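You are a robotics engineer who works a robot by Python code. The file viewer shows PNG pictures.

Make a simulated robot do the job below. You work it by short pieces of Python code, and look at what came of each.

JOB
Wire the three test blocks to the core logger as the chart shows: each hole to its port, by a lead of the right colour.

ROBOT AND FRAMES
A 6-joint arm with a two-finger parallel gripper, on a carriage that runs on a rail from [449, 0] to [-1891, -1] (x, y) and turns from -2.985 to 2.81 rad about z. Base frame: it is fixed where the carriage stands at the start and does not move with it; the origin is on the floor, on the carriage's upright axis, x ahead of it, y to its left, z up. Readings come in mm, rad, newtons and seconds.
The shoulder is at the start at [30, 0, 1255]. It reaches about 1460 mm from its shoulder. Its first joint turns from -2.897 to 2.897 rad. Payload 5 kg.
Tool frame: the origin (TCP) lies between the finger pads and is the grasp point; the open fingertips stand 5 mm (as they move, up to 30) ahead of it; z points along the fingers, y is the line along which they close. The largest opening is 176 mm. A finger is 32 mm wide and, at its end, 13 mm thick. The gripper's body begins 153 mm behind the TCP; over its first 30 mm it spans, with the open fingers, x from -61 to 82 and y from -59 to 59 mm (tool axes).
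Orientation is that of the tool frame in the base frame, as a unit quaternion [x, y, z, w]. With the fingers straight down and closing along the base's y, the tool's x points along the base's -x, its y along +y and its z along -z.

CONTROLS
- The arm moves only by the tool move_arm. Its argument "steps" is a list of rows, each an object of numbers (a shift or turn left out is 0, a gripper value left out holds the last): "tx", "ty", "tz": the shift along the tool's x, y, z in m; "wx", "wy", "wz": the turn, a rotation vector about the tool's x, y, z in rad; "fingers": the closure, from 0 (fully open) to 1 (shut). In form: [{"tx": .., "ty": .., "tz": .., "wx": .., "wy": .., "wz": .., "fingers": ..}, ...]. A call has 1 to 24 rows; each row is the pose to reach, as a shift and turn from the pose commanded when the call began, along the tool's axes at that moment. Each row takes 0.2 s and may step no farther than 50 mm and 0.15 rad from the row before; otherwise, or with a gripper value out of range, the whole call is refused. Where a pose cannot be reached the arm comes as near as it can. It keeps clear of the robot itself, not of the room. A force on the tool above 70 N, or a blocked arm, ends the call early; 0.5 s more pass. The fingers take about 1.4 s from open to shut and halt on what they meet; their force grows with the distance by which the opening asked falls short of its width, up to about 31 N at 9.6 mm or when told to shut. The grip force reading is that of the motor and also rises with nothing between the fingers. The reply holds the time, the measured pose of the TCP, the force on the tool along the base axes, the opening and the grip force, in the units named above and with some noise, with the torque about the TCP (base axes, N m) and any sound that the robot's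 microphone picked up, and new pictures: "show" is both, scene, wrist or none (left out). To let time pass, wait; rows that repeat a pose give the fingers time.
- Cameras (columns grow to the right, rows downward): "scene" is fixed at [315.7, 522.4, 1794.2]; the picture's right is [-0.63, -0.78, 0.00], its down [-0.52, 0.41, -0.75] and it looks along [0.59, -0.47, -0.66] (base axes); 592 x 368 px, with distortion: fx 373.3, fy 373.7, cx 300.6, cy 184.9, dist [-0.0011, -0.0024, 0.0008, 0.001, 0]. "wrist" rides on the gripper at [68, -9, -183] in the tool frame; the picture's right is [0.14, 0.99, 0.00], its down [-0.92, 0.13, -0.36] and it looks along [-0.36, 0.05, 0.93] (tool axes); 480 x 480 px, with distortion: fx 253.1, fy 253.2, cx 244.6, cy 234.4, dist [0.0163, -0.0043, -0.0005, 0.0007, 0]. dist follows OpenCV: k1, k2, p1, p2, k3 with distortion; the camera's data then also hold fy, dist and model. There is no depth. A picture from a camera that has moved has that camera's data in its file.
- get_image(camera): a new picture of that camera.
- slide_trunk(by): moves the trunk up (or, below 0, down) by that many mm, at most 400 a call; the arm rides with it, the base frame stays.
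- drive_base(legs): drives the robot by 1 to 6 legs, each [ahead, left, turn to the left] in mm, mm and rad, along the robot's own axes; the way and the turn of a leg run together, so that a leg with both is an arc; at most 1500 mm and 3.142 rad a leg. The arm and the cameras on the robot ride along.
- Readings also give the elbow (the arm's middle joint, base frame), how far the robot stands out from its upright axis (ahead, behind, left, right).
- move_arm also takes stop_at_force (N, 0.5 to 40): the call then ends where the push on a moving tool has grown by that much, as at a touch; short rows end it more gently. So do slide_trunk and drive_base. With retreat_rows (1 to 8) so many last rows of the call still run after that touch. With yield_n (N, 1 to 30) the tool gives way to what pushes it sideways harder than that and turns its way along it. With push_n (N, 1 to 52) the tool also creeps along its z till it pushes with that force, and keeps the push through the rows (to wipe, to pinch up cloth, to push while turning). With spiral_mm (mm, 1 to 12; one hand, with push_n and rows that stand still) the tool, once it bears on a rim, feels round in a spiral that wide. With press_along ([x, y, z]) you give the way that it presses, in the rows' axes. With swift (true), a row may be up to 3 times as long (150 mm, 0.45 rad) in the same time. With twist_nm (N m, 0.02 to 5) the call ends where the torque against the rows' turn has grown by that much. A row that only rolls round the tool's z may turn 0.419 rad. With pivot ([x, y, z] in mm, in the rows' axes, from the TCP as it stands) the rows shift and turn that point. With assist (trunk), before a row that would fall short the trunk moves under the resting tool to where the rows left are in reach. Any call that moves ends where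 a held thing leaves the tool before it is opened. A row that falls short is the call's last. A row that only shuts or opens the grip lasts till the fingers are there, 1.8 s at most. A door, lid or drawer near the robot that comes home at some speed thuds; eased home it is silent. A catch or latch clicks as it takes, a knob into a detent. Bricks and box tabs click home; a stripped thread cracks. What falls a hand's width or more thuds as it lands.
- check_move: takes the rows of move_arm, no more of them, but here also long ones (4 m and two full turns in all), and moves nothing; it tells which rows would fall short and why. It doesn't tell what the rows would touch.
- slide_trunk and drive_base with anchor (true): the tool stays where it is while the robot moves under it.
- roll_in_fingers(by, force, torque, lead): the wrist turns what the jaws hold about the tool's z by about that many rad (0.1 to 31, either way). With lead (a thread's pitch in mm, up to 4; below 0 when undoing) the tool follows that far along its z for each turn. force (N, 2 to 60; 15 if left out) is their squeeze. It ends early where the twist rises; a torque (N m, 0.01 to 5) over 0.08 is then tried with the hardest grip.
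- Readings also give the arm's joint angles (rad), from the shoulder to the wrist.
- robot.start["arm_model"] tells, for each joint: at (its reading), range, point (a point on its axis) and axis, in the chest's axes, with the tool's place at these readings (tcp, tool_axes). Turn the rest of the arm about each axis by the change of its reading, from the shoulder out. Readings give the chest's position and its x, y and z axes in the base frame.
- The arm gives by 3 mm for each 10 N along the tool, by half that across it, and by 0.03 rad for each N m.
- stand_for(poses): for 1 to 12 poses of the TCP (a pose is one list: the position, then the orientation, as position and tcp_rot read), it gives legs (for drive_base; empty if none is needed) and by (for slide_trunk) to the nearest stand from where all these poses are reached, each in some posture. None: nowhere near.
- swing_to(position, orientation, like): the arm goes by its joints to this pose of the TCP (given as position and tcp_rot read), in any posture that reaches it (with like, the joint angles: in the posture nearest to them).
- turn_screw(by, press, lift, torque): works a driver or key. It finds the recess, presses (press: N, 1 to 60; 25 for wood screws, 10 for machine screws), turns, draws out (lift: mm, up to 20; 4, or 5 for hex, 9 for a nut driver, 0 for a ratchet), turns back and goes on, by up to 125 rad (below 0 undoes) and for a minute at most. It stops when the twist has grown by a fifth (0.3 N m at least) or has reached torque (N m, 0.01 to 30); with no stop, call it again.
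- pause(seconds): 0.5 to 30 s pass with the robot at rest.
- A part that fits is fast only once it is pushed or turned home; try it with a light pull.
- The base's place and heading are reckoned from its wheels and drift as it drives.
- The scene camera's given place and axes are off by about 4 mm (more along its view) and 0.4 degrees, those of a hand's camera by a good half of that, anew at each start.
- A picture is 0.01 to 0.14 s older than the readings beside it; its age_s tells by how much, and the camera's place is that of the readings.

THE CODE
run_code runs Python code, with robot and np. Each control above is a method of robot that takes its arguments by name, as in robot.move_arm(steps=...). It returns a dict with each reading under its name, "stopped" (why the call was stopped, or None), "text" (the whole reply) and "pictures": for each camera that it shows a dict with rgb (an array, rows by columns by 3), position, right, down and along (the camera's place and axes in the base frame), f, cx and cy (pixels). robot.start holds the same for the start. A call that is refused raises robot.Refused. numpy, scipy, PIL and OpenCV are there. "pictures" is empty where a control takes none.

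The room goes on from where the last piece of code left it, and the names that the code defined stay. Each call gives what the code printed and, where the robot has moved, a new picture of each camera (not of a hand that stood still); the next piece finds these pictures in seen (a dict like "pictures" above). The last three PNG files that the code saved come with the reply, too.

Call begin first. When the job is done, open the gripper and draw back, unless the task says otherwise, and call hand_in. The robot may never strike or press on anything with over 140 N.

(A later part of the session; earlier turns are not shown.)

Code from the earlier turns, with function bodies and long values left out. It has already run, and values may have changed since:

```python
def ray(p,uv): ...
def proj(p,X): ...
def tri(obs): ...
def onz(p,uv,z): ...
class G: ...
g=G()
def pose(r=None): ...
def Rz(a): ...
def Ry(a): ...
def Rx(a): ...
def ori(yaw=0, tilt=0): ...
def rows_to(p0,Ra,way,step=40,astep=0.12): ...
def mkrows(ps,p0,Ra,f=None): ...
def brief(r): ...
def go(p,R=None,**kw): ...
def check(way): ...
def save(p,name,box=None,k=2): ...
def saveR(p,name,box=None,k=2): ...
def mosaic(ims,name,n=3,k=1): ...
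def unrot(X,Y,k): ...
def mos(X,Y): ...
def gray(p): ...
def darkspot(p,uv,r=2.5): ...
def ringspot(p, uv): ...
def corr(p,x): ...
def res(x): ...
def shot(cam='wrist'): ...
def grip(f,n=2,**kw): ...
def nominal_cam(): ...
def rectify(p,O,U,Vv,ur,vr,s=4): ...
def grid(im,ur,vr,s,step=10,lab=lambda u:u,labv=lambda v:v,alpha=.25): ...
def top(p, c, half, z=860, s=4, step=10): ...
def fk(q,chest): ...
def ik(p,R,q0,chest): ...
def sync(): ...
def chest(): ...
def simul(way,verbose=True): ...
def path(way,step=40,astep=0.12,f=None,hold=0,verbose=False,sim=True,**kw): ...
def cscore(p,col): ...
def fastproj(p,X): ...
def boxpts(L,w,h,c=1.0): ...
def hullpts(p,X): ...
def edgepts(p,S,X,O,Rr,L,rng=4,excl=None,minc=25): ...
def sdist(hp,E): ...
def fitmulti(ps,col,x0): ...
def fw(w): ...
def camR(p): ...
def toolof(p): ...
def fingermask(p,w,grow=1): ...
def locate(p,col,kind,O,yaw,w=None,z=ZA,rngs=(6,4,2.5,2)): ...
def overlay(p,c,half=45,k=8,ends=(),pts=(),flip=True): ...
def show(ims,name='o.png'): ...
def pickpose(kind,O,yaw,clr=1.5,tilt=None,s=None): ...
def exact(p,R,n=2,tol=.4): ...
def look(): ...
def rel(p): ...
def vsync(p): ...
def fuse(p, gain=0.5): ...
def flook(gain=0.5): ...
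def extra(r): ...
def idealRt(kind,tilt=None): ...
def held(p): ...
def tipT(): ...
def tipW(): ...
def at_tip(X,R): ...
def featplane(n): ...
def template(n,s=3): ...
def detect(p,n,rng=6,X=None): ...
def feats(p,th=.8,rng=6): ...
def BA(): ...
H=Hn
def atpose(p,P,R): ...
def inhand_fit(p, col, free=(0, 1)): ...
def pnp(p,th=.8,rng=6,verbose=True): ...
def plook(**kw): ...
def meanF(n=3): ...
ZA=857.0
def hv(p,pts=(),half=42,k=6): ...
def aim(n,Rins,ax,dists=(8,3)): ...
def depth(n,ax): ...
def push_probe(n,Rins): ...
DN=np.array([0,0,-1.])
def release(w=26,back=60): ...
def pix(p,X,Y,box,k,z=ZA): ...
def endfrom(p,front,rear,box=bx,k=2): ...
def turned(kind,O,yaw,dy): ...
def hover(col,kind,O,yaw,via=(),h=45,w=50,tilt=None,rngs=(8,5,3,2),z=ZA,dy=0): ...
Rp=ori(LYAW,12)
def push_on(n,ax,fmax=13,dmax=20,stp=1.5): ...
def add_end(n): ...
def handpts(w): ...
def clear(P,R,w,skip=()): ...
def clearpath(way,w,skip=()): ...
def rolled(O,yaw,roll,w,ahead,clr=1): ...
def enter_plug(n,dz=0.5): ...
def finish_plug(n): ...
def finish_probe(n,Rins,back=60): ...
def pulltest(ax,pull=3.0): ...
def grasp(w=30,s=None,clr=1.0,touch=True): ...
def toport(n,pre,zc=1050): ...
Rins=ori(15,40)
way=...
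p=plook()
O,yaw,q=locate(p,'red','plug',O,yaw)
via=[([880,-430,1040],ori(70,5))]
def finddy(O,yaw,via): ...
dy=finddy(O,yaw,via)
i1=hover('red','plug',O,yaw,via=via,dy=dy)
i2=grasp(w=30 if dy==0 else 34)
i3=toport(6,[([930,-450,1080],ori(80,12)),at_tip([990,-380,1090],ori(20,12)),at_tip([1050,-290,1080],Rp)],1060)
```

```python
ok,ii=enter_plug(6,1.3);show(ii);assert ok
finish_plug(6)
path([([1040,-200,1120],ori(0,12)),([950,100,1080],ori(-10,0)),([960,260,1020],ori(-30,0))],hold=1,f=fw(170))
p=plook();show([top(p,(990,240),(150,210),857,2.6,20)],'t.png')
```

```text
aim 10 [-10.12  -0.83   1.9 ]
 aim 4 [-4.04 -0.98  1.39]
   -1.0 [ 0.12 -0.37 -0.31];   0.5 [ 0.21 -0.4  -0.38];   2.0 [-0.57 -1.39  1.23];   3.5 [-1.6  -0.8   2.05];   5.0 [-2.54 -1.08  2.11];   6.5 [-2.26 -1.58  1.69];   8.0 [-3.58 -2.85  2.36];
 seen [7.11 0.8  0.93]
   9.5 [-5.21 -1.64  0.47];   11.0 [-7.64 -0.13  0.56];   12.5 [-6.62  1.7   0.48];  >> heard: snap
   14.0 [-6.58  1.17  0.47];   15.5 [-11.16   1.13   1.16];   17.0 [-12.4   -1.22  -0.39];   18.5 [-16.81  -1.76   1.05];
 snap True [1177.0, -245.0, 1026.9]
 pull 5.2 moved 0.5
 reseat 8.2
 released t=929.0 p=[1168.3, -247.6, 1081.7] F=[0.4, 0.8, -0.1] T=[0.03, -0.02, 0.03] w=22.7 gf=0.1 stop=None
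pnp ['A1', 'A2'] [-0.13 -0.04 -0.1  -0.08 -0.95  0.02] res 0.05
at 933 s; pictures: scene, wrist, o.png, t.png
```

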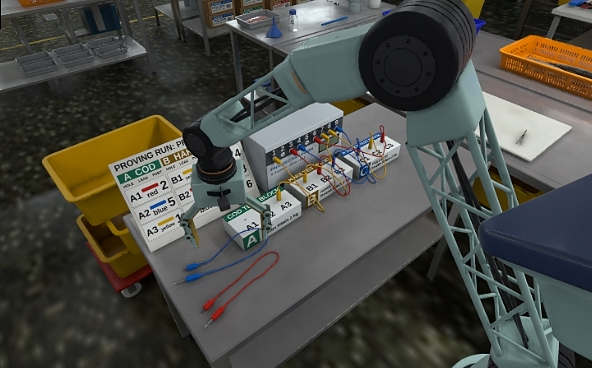

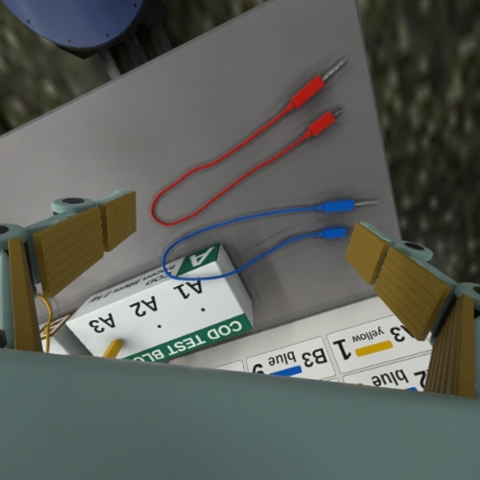

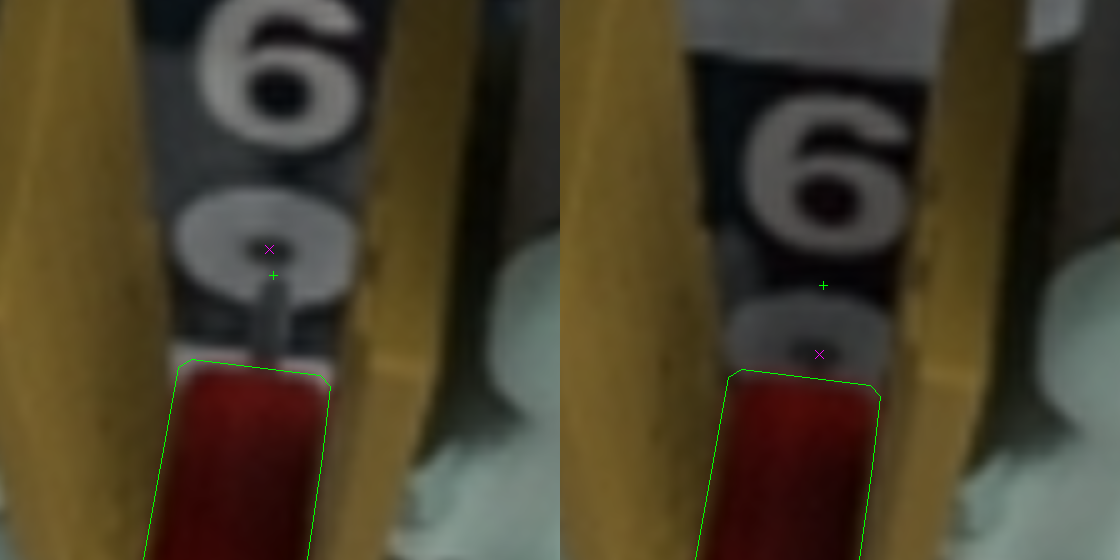

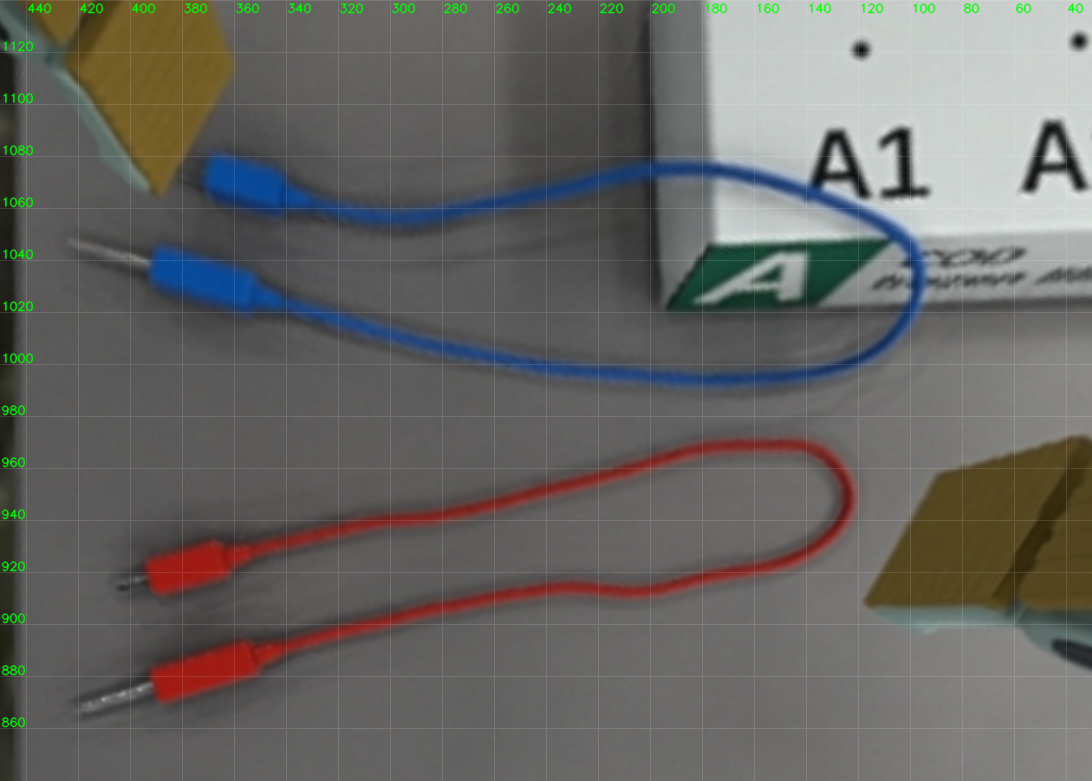

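```python
O,yaw,q=locate(p,'blue','probe',[1038,391,ZA],75);print(O,yaw,q)
P,R=pickpose('probe',O,yaw);via=[([1000,340,1020],ori(-100,-10))]
print(clear(P,R,30),clearpath(via+[(P+[0,0,45],R)],100))
i1=hover('blue','probe',O,yaw,via=via);i2=grasp()
go(g.cp+[-10,0,70],step=20)
Rins=ori(-67,40)
way=[at_tip([970,290,965],ori(-95,-20)),at_tip([950,160,970],ori(-80,20)),at_tip([980,70,965],Rins),at_tip(H['A2']+[-30,-5,35],Rins),at_tip(H['A2']+[0,0,22],Rins)]
print(clearpath(way,14),clear(*at_tip(H['A2']+[0,0,-35],Rins),26));assert simul(way+[at_tip(H['A2']+[0,0,-35],Rins)])
path(way,step=20,astep=.1,hold=1)
p=plook();print(brief(g.last));show([i1,i2,hv(p,[H['A2']],42,6)])
```

```text
[1038.01  389.51  857.  ] 72.96822622271907 (np.float64(0.3), 60)
('A', np.float64(18.9), np.float64(2.0)) (('A', np.float64(63.9)), np.float64(47.0))
hover [1036.4   388.46  857.  ] 74.1 (np.float64(0.17), 73)
near [1036.13  389.54  857.  ] 74.0 (np.float64(0.15), 80)
  >> stopped in row 5: the force on the tool changed by as much as was asked; the commanded pose now lies on the row's line, as far along as the tool got
touch True -1.1
Ot [ 5.2   0.91 44.24] 73.6 (np.float64(0.21), 87)
t=942.9 p=[1025.9, 352.7, 881.8] F=[0.4, 0.3, -0.2] T=[0.0, 0.0, -0.06] w=13.9 gf=30.7 stop=None (array([ 0.04, -0.05]), array([ 5.23,  0.75, 44.28]), np.float64(0.28), 88)
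(('eA3', np.float64(58.4)), np.float64(75.5)) ('A', np.float64(4.4), np.float64(69.4))
sim ok min [-0.45  0.42  0.    1.75 -0.92  0.7   0.85] max [-0.16  0.66  0.    2.01  1.33  1.    2.22] 1.5158245029548805e-15
pnp ['A1', 'A2', 2] [ 0.17 -0.17 -1.44 -2.56  0.44  0.42] res 0.21
t=951.0 p=[1077.2, 101.0, 1009.0] F=[0.8, 0.0, -0.8] T=[0.03, 0.01, 0.01] w=13.9 gf=30.5 stop=None
at 951 s; pictures: scene, wrist, o.png
```

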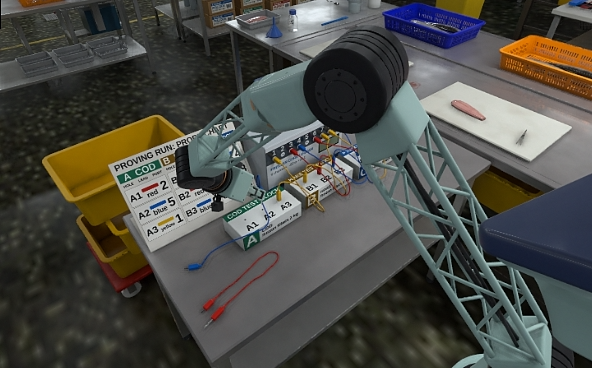

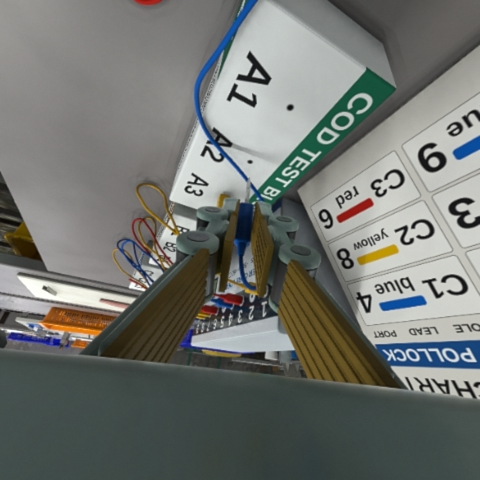

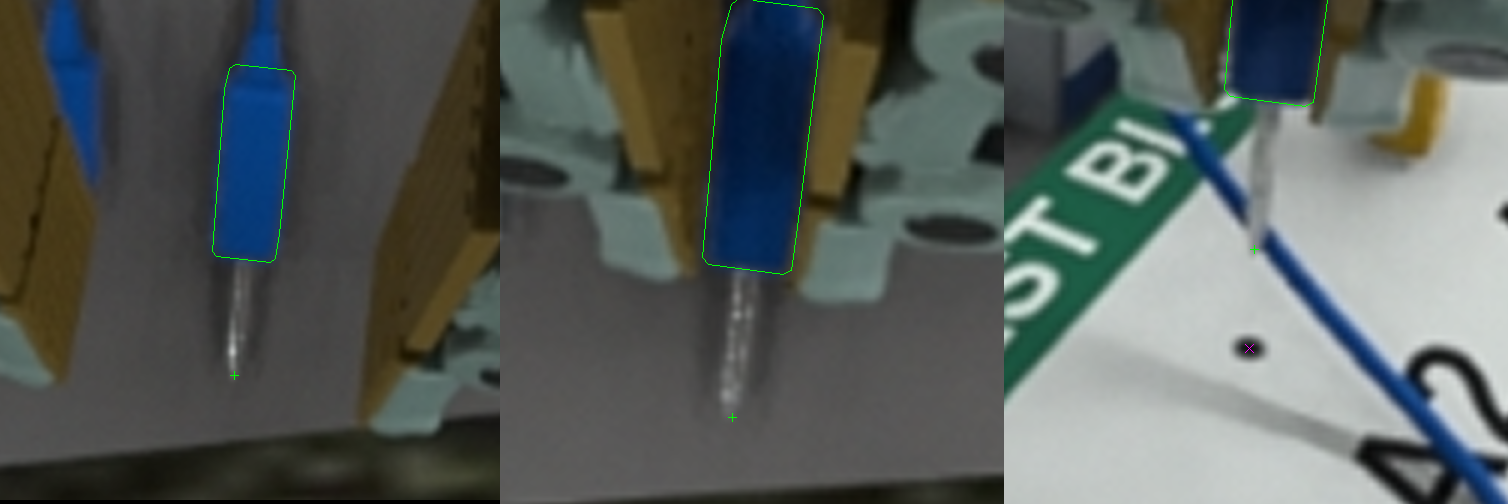

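```python
way=[at_tip(H['A2']+[0,8,16],Rins),at_tip(H['A2']+[0,8,4],Rins),at_tip(H['A2']+[-10,-32,4],Rins)]
print(clearpath(way,14));path(way,step=6,hold=1);p0=flook()
go(*at_tip(H['A2']+[0,0,8],Rins),step=8,hold=1)
p=plook();show([hv(p0,[H['A2']],60,5),hv(p,[H['A2']],60,5)])
s_=shot('scene');save(s_,'s.png',(190,150,330,290),6)
```

```text
(('eA3', np.float64(26.4)), np.float64(108.4))
pnp ['A1', 'A2', 2] [-0.32  0.25  0.05 -1.06  1.24 -3.62] res 0.17
at 956 s; pictures: scene, wrist, o.png, s.png
```

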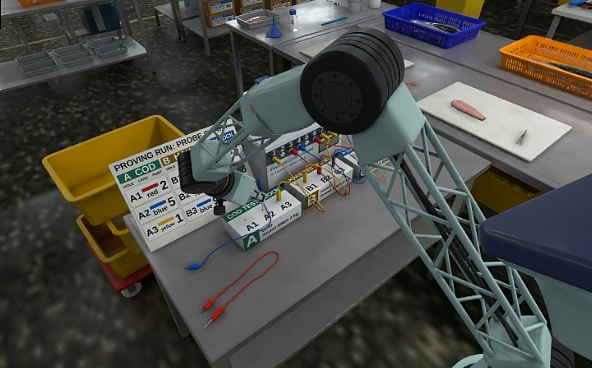

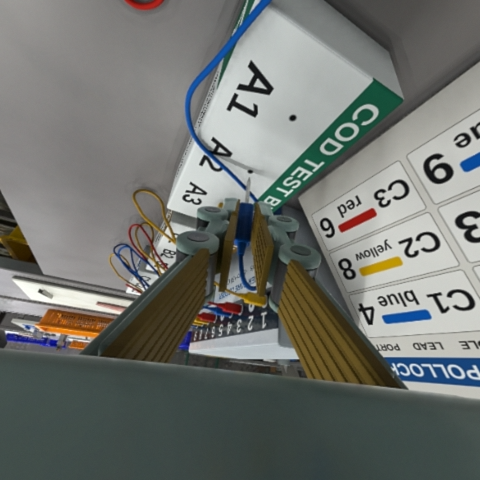

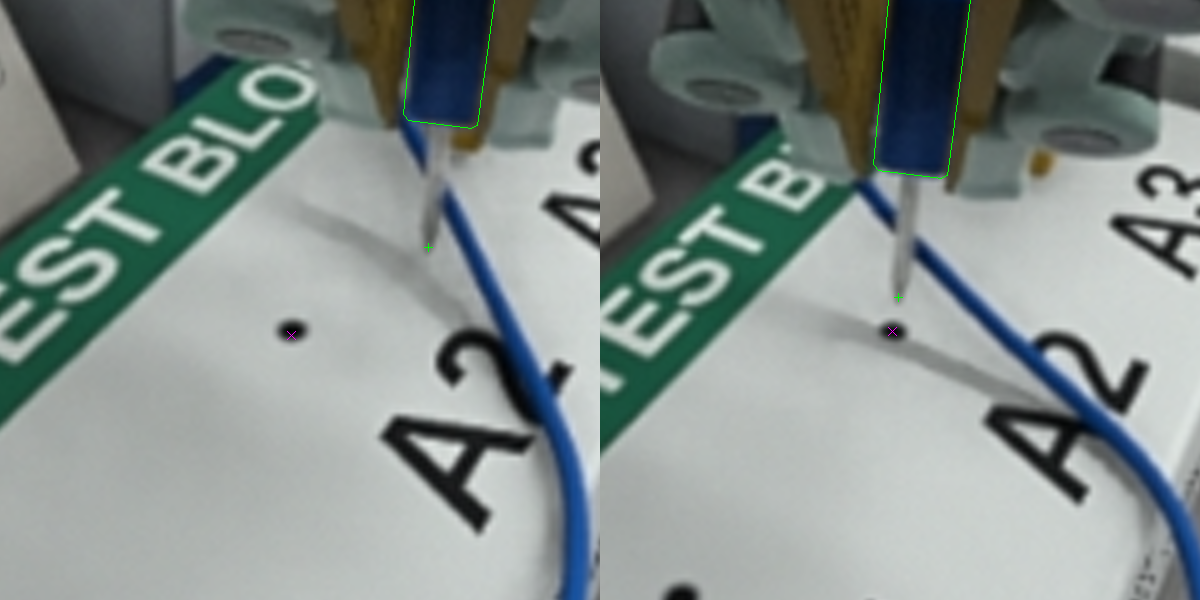

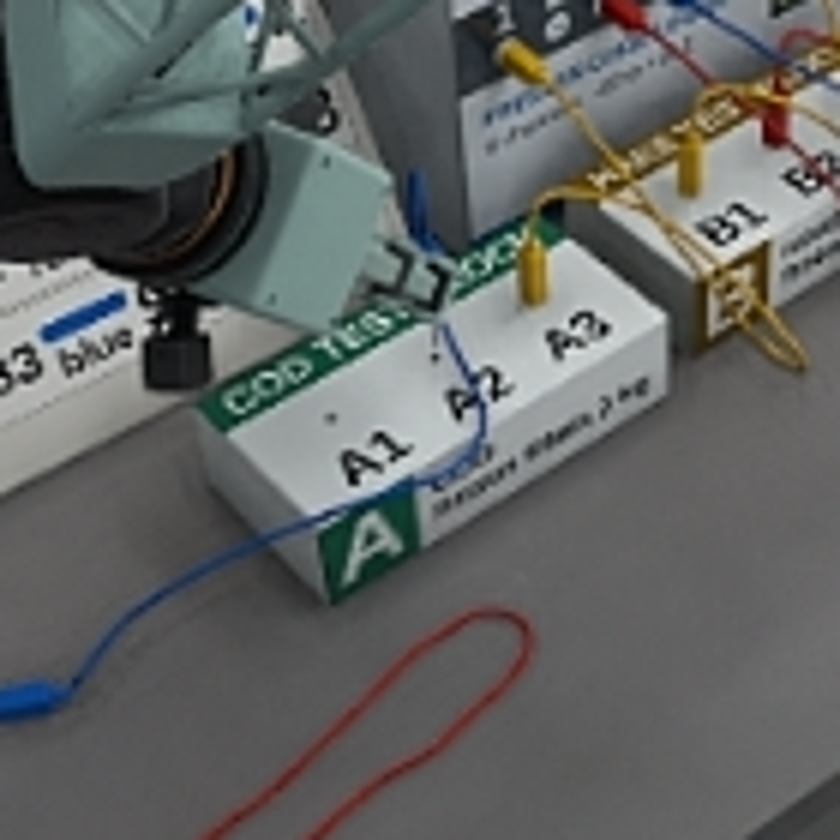

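```python
for y in(-80,-90,-100,-105):
    P,R=at_tip(H['A2']+[0,0,-35],ori(y,40));print(y,clear(P,R,26,skip=('A',)),clear(P-R[:,2]*60,R,26,skip=('A',)))
Rins=ori(-95,40)
way=[at_tip(H['A2']+[0,0,8],ori(y,40)) for y in(-75,-85,-95)]
path(way,astep=.06,hold=1);p2=plook();show([hv(p2,[H['A2']],60,6)])
```

```text
-80 ('eA3', np.float64(53.3), np.float64(69.4)) ('eA3', np.float64(94.2), np.float64(115.4))
-90 ('eA3', np.float64(55.2), np.float64(69.4)) ('eA3', np.float64(96.1), np.float64(115.4))
-100 ('eA3', np.float64(52.3), np.float64(69.4)) ('chart', np.float64(66.2), np.float64(115.4))
-105 ('chart', np.float64(41.6), np.float64(69.4)) ('chart', np.float64(46.3), np.float64(115.4))
pnp ['A1', 'A2'] [ 0.06 -0.34 -0.09  1.16 -0.2   0.25] res 0.04
at 958 s; pictures: scene, wrist, o.png
```

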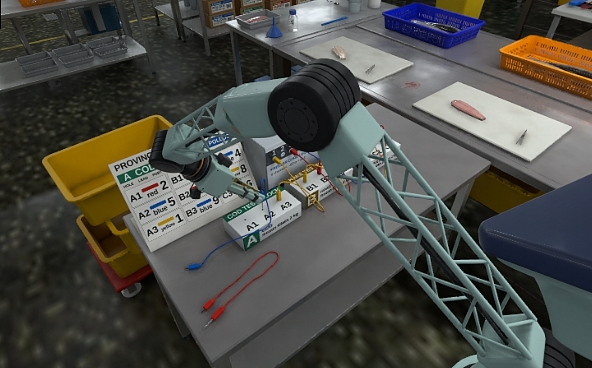

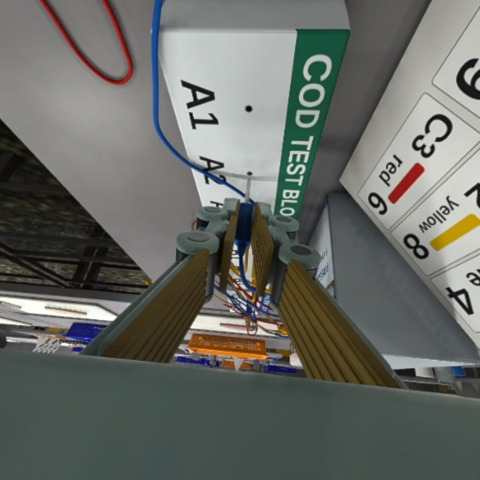

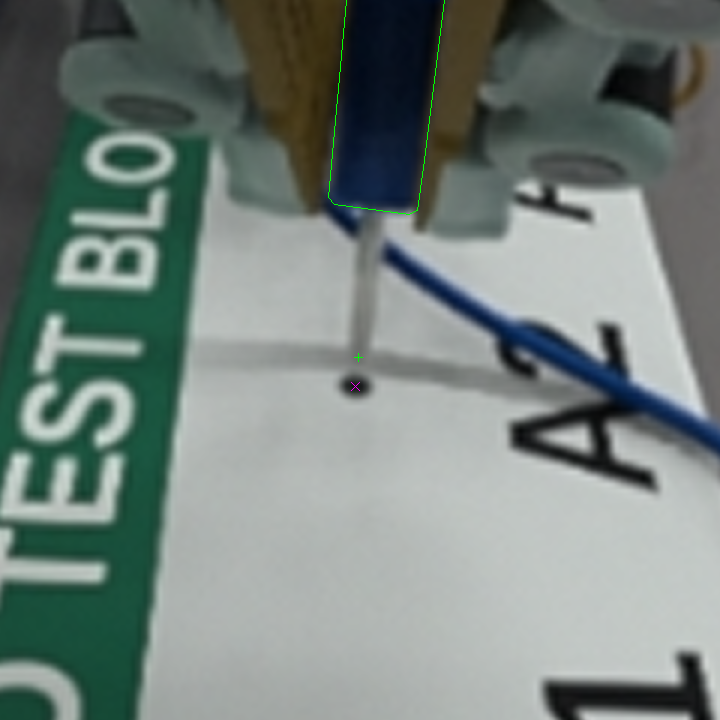

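```python
g.Ot[1]=.6
p=aim('A2',Rins,DN,(3,));i1=hv(p,[H['A2']],40,7)
g.F0=meanF(4)
go(*at_tip(H['A2']+[0,0,2]+g.cR[:,0]*[1,1,0]*.7,Rins),sim=False)
r=go(g.cp+[0,0,-18],step=2,stop_at_force=6,sim=False);Fm=meanF()-g.F0;print(depth('A2',DN),Fm,r['halt'])
p=flook(0);show([i1,hv(p,[H['A2']],40,7)])
s_=shot('scene');save(s_,'s.png',(220,165,310,245),8)
```

```text
pnp ['A1', 'A2'] [ 0.09  0.28  0.07 -0.92 -0.45  0.49] res 0.07
 aim 3 [-0.   -0.83  3.96]
16.0 [-1.22  0.91  0.9 ] False
at 964 s; pictures: scene, wrist, o.png, s.png
```

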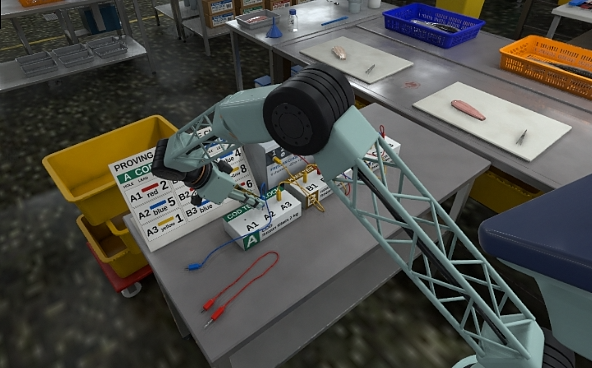

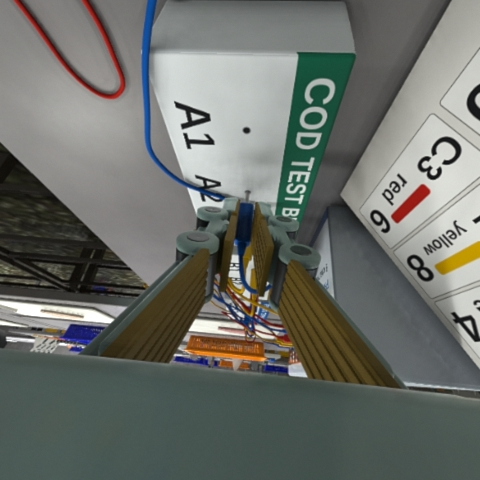

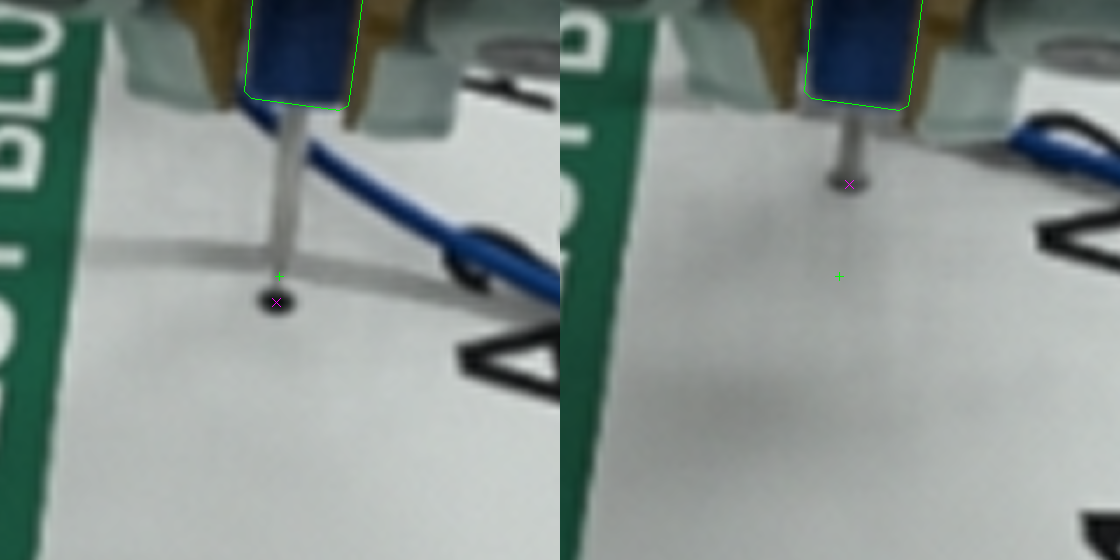

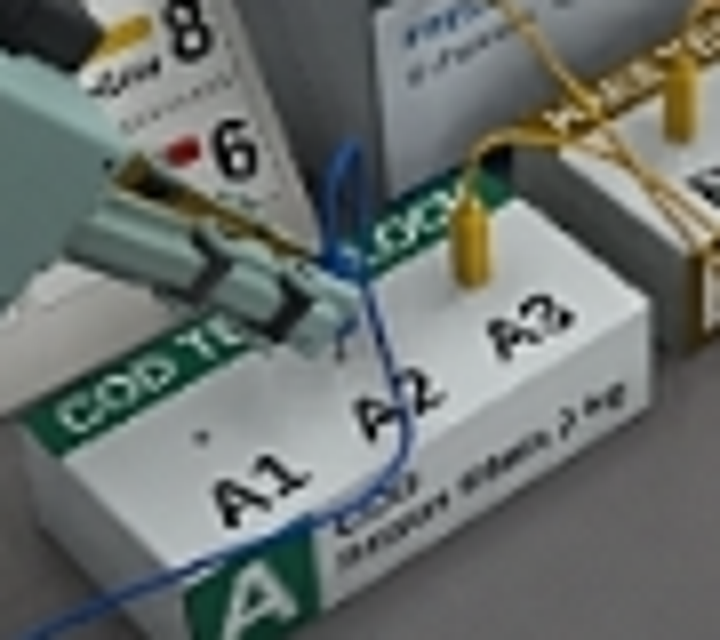

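```python
go(g.cp+[0,0,-6],sim=False)
ok=push_on('A2',DN,fmax=14,dmax=42,stp=2);assert ok and pulltest(DN)
release();add_end('A2')
path([(g.cp+[-50,0,50],ori(-80,20)),([970,260,1060],ori(-20,0))],hold=1,f=fw(160))
p=plook();saveR(p,'w.png',(0,0,480,400),2)
```

```text
24.0 [0.44 1.29 6.64];   26.0 [-0.5   1.35  6.62];   28.0 [-1.55  1.25  6.66];   30.0 [-0.92  0.83  7.08];   32.0 [-0.37 -0.11  7.1 ];  >> heard: snap
   34.0 [-0.43  0.42  6.85];   36.0 [-0.53 -0.18  9.72];   38.0 [-0.88 -0.46 14.78];
 snap True [1087.2, 103.0, 953.1]
 pull 2.9 moved 0.9
 reseat 6.0
 released t=983.5 p=[1090.0, 140.4, 998.1] F=[0.3, 0.6, 0.2] T=[0.06, 0.01, 0.04] w=26.0 gf=0.1 stop=None
pnp ['A1'] [-0.09  0.16 -0.05 -0.83 -0.47 -0.11] res 0.02
at 987 s; pictures: scene, wrist, w.png
```

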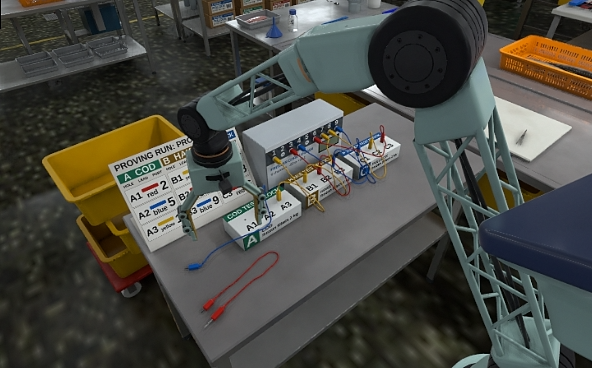

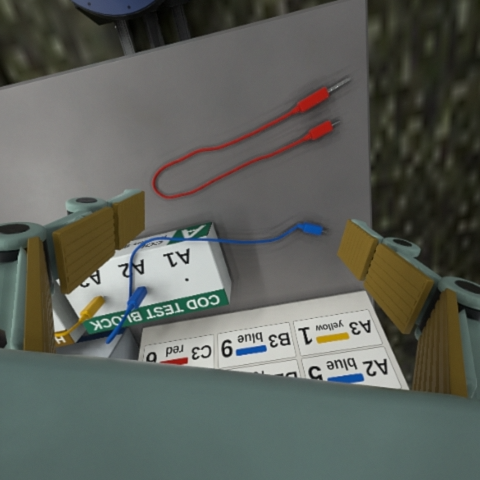

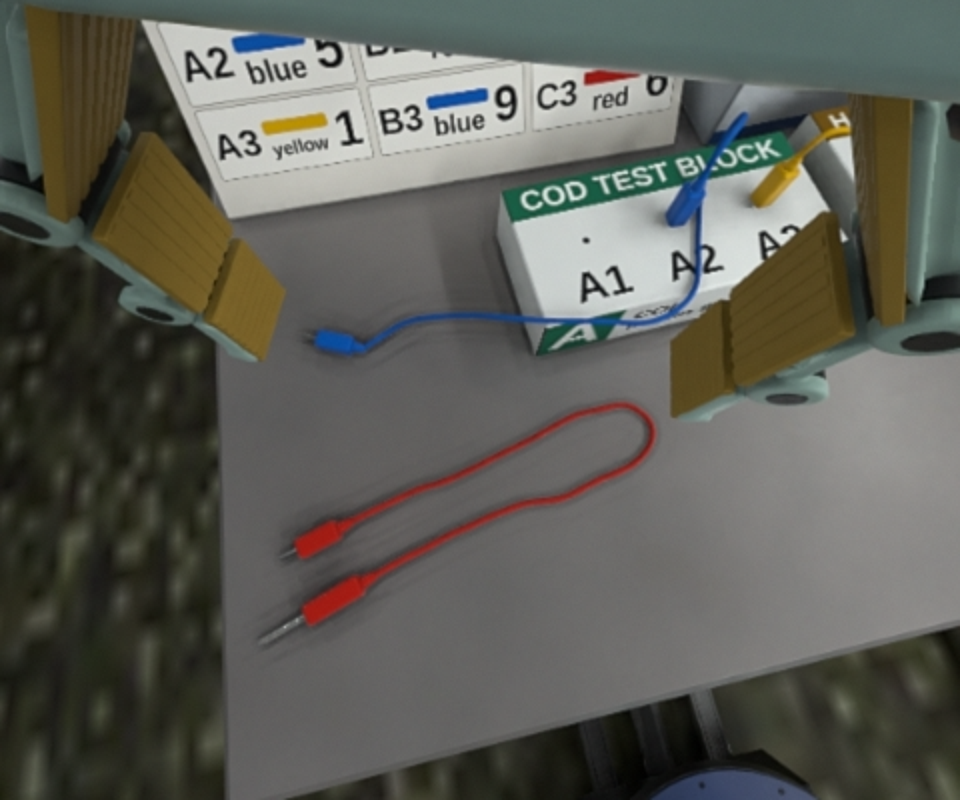

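```python
O,yaw=endfrom(p,(317,339),(352,345));O,yaw,q=locate(p,'blue','plug',O,yaw);print(O,yaw,q)
via=[([1000,330,1040],ori(50,5))];P,R=pickpose('plug',O,yaw);grip(fw(50));print(clearpath(via+[(P+[0,0,45],R)],50))
i1=hover('blue','plug',O,yaw,via=via);i2=grasp()
go(g.cp+[-20,-10,110],step=20)
way=[([940,200,1090],ori(30,12)),at_tip([930,0,1090],Rp),at_tip([960,-160,1085],Rp)]
print(clearpath(way,14));path(way,step=20,hold=1);p=flook();print(brief(g.last))
show([i1,i2]);saveR(p,'w.png',(0,0,480,400),2)
```

```text
[1071.43  362.98  857.  ] 66.73754139215906 (np.float64(0.3), 35)
(('chart', np.float64(92.8)), np.float64(47.0))
hover [1068.65  364.77  857.  ] 66.6 (np.float64(0.28), 59)
near [1069.42  364.11  857.  ] 66.3 (np.float64(0.26), 65)
  >> stopped in row 5: the force on the tool changed by as much as was asked; the commanded pose now lies on the row's line, as far along as the tool got
touch True -0.3
Ot [-20.54   0.55  29.84] 66.7 (np.float64(0.33), 71)
t=998.2 p=[1060.4, 340.2, 882.8] F=[0.0, -0.1, 0.7] T=[-0.01, -0.04, 0.0] w=14.1 gf=30.4 stop=None (array([ 0.09, -0.07]), array([-20.63,   0.73,  29.86]), np.float64(0.24), 72)
(('A', np.float64(107.8)), np.float64(116.1))
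t=1007.6 p=[918.5, -161.2, 1110.1] F=[-1.0, 0.5, -0.4] T=[-0.01, 0.01, -0.02] w=14.1 gf=31.1 stop=None
at 1008 s; pictures: scene, wrist, o.png, w.png
```

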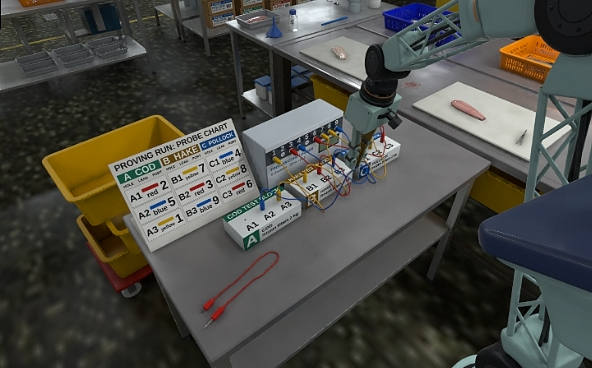

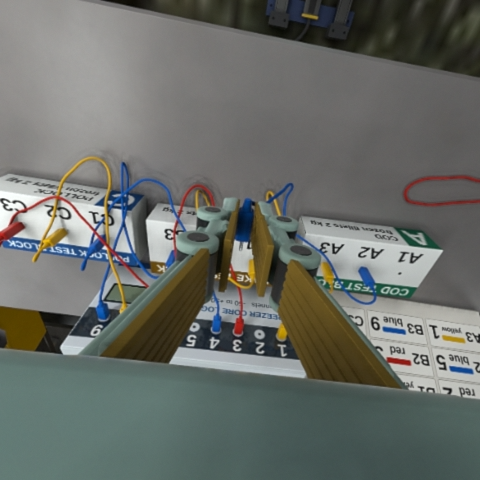

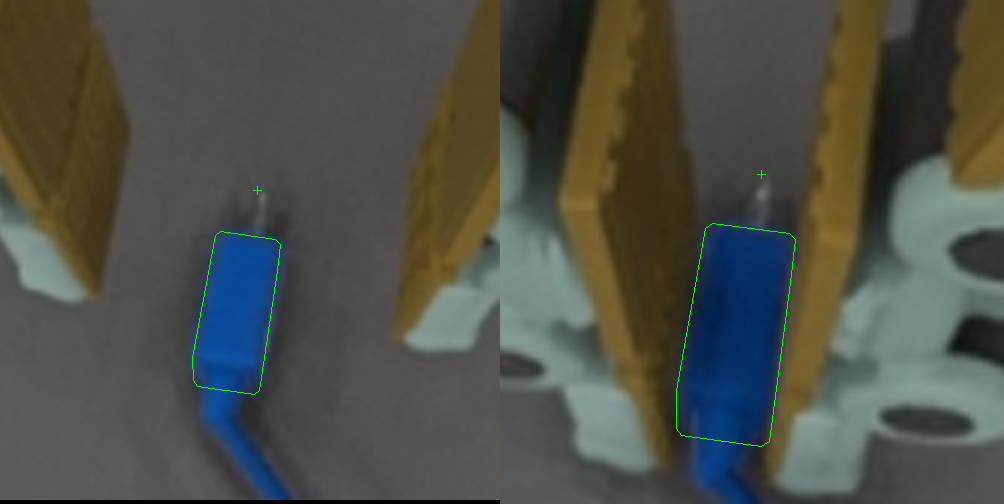

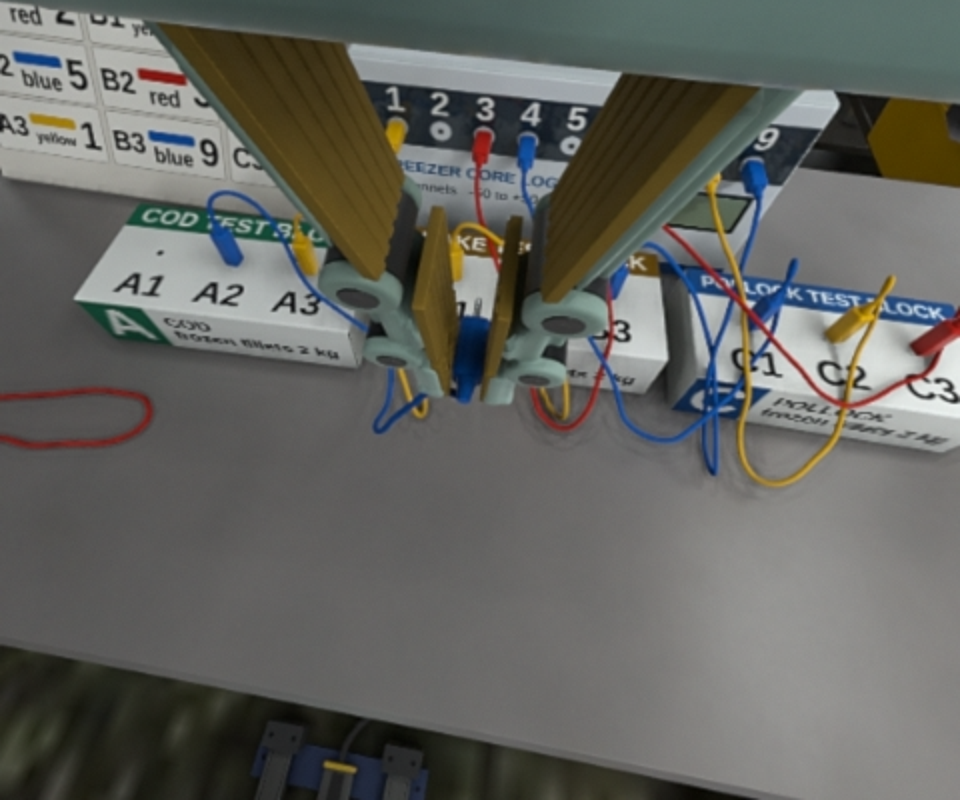

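```python
i3=toport(5,[at_tip([1050,-200,1080],Rp)],1060)
p=flook(0);show([hv(p,[H[5]],28,12)]);saveR(p,'w.png',(0,0,480,400),2)
```

```text
clear (('e4', np.float64(11.1)), np.float64(144.9))
pnp [2, 5] [-0.79 -0.64 -0.48  1.66 -1.51  0.26] res 0.16
t=1011.1 p=[1136.0, -211.9, 1026.9] F=[-0.2, -0.3, -0.7] T=[0.02, 0.04, -0.02] w=14.1 gf=31.1 stop=None [-23.7   -2.78   1.3 ]
at 1011 s; pictures: scene, wrist, o.png, w.png
```

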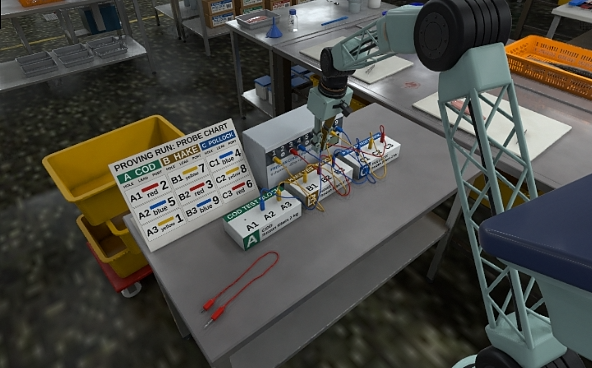

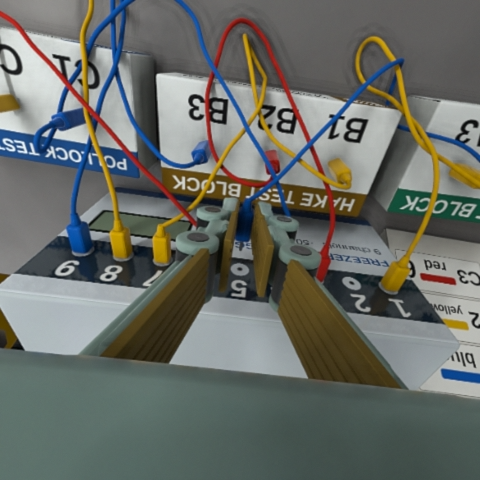

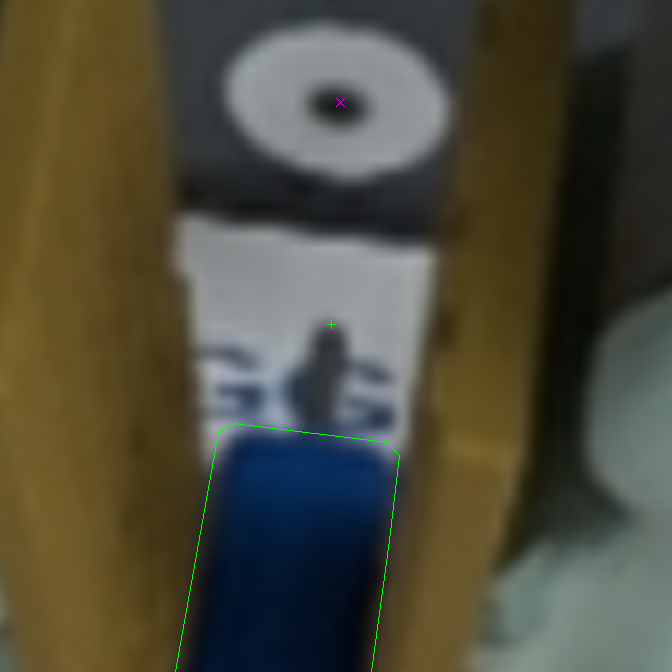

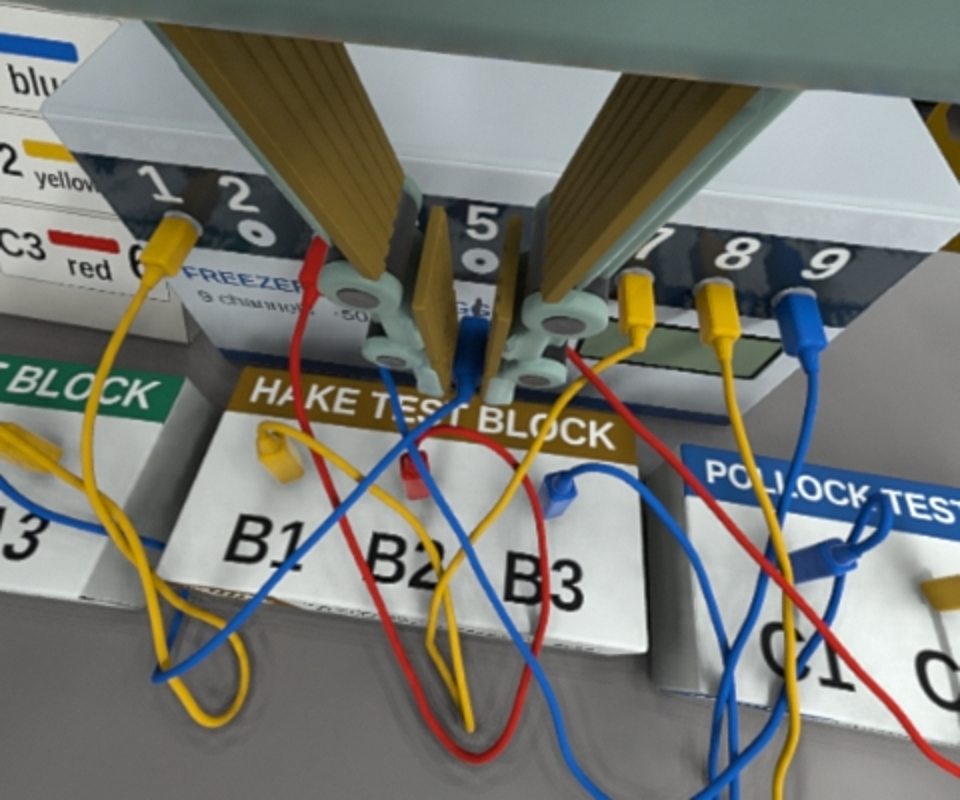

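```python
ok,ii=enter_plug(5,1.5);show(ii);assert ok
finish_plug(5)
path([([1060,-130,1110],ori(0,15)),([1000,-40,1080],ori(0,15))],hold=1,f=fw(170))
p=plook();saveR(p,'w.png',(0,0,480,400),2)
```

```text
aim 10 [-10.2   -0.59   2.77]
 aim 4 [-3.18 -0.65  1.98]
   -1.0 [-0.31  0.28  0.51];   0.5 [-0.77 -0.82  0.25];   2.0 [-2.25 -3.04  0.22];   3.5 [-2.92 -2.57  0.28];   5.0 [-2.31 -3.2   0.02];   6.5 [-4.1  -2.97  0.88];   8.0 [-6.04 -4.55  1.1 ];
 seen [7.49 0.31 1.17]
   9.5 [-6.75 -4.6   1.19];   11.0 [-8.48 -3.96  1.22];  >> heard: snap
   12.5 [-6.97 -1.75  0.77];   14.0 [-8.18 -0.03 -1.85];   15.5 [-12.28   0.37  -0.33];   17.0 [-15.42   1.77   0.44];
 snap True [1173.4, -209.7, 1025.7]
 pull 5.0 moved 0.4
 reseat 8.2
 released t=1040.1 p=[1166.6, -210.0, 1080.8] F=[0.3, 0.8, 0.4] T=[0.0, 0.05, -0.02] w=22.8 gf=0.1 stop=None
pnp [2] [-0.09  0.56 -0.15 -3.13 -0.57 -0.41] res 0.06
at 1042 s; pictures: scene, wrist, o.png, w.png
```

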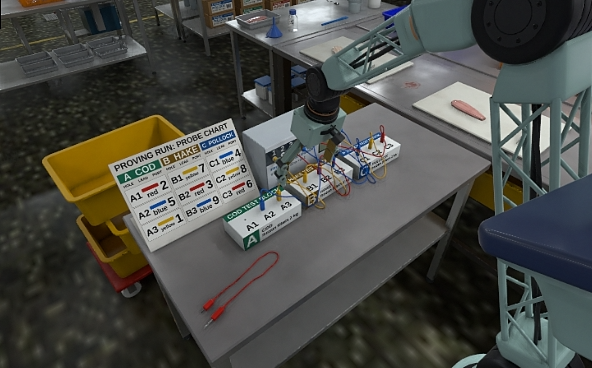

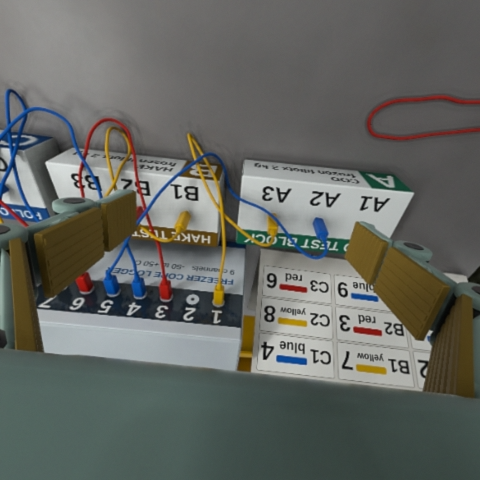

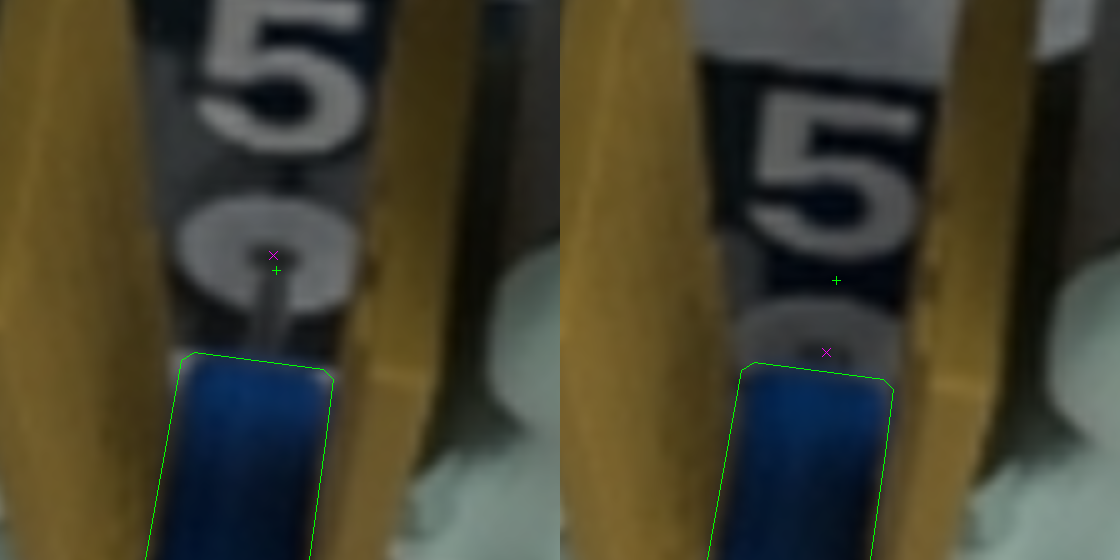

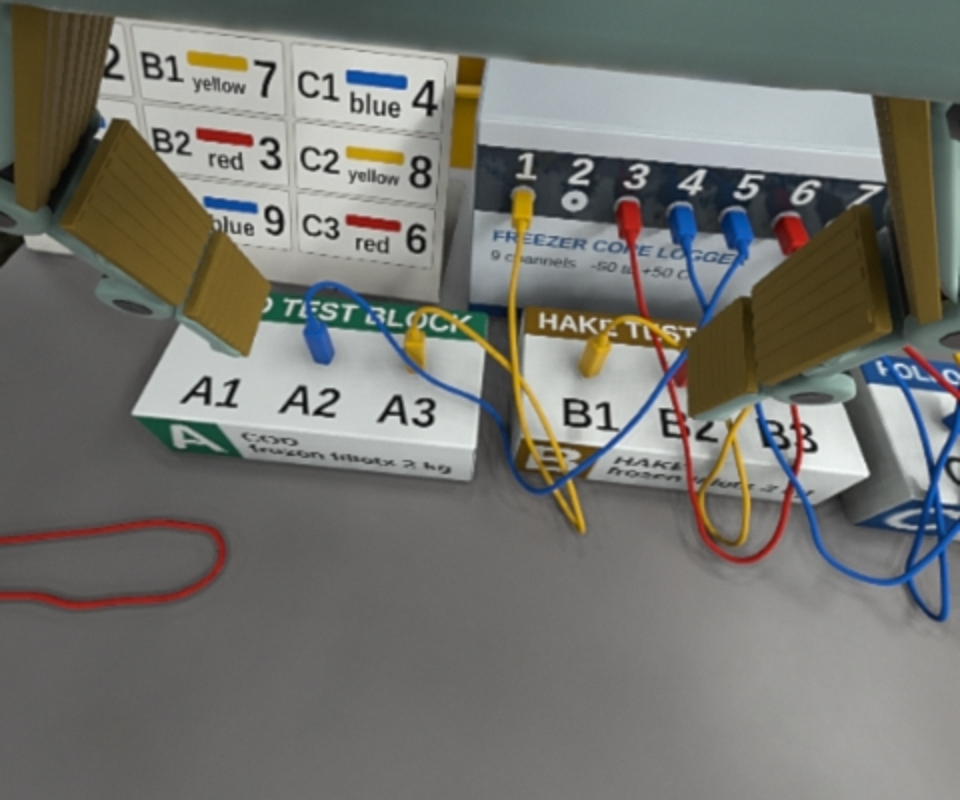

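```python
via=[([900,250,1050],ori(-50,0)),([880,340,1010],ori(-75,-15))]
i1=hover('red','probe',(876,391),105,via=via);i2=grasp()
go(g.cp+[10,0,70],step=20)
Rins=ori(-88,40)
way=[at_tip([920,300,960],ori(-80,-15)),at_tip([950,190,962],ori(-88,25)),at_tip([1000,140,958],Rins),at_tip(H['A1']+[-30,-5,33],Rins),at_tip(H['A1']+[0,0,22],Rins)]
print(clearpath(way,14),clear(*at_tip(H['A1']+[0,0,-35],Rins),26));assert simul(way+[at_tip(H['A1']+[0,0,-35],Rins)])
path(way,step=20,astep=.1,hold=1);g.Ot[1]=.6
p=plook();p=aim('A1',Rins,DN);print(brief(g.last));show([i1,i2,hv(p,[H['A1']],42,6)])
```

```text
hover [876.5  389.35 857.  ] 106.5 (np.float64(0.16), 73)
near [876.86 388.8  857.  ] 106.8 (np.float64(0.17), 81)
  >> stopped in row 4: the force on the tool changed by as much as was asked; the commanded pose now lies on the row's line, as far along as the tool got
touch True 0.2
Ot [ 4.48  0.65 43.38] 106.5 (np.float64(0.17), 83)
t=1052.6 p=[886.3, 354.1, 881.8] F=[0.1, 0.2, 0.6] T=[0.03, 0.02, 0.0] w=13.7 gf=31.3 stop=None (array([ 0.05, -0.37]), array([ 4.51,  0.43, 43.42]), np.float64(0.57), 58)
(('A', np.float64(60.3)), np.float64(75.9)) ('A', np.float64(3.3), np.float64(68.3))
sim ok min [-0.49  0.42  0.    1.44 -0.66  0.84  0.73] max [-0.16  0.79  0.    1.97  0.98  1.34  2.34] 2.2737367544323206e-15
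pnp ['A1'] [-0.7  -0.47 -0.11  1.68 -2.28 -0.63] res 0.05
pnp ['A1'] [-0.16  0.07  0.02 -0.24 -0.53 -0.12] res 0.01
 aim 8 [-0.55 -0.28  8.46]
pnp ['A1'] [ 0.33 -0.02 -0.01  0.06  1.04  0.23] res 0.03
 aim 3 [1.27 0.21 2.9 ]
t=1061.8 p=[1083.6, 171.2, 989.0] F=[0.3, 0.0, 0.1] T=[0.02, 0.0, 0.0] w=13.7 gf=31.3 stop=None
at 1062 s; pictures: scene, wrist, o.png
```

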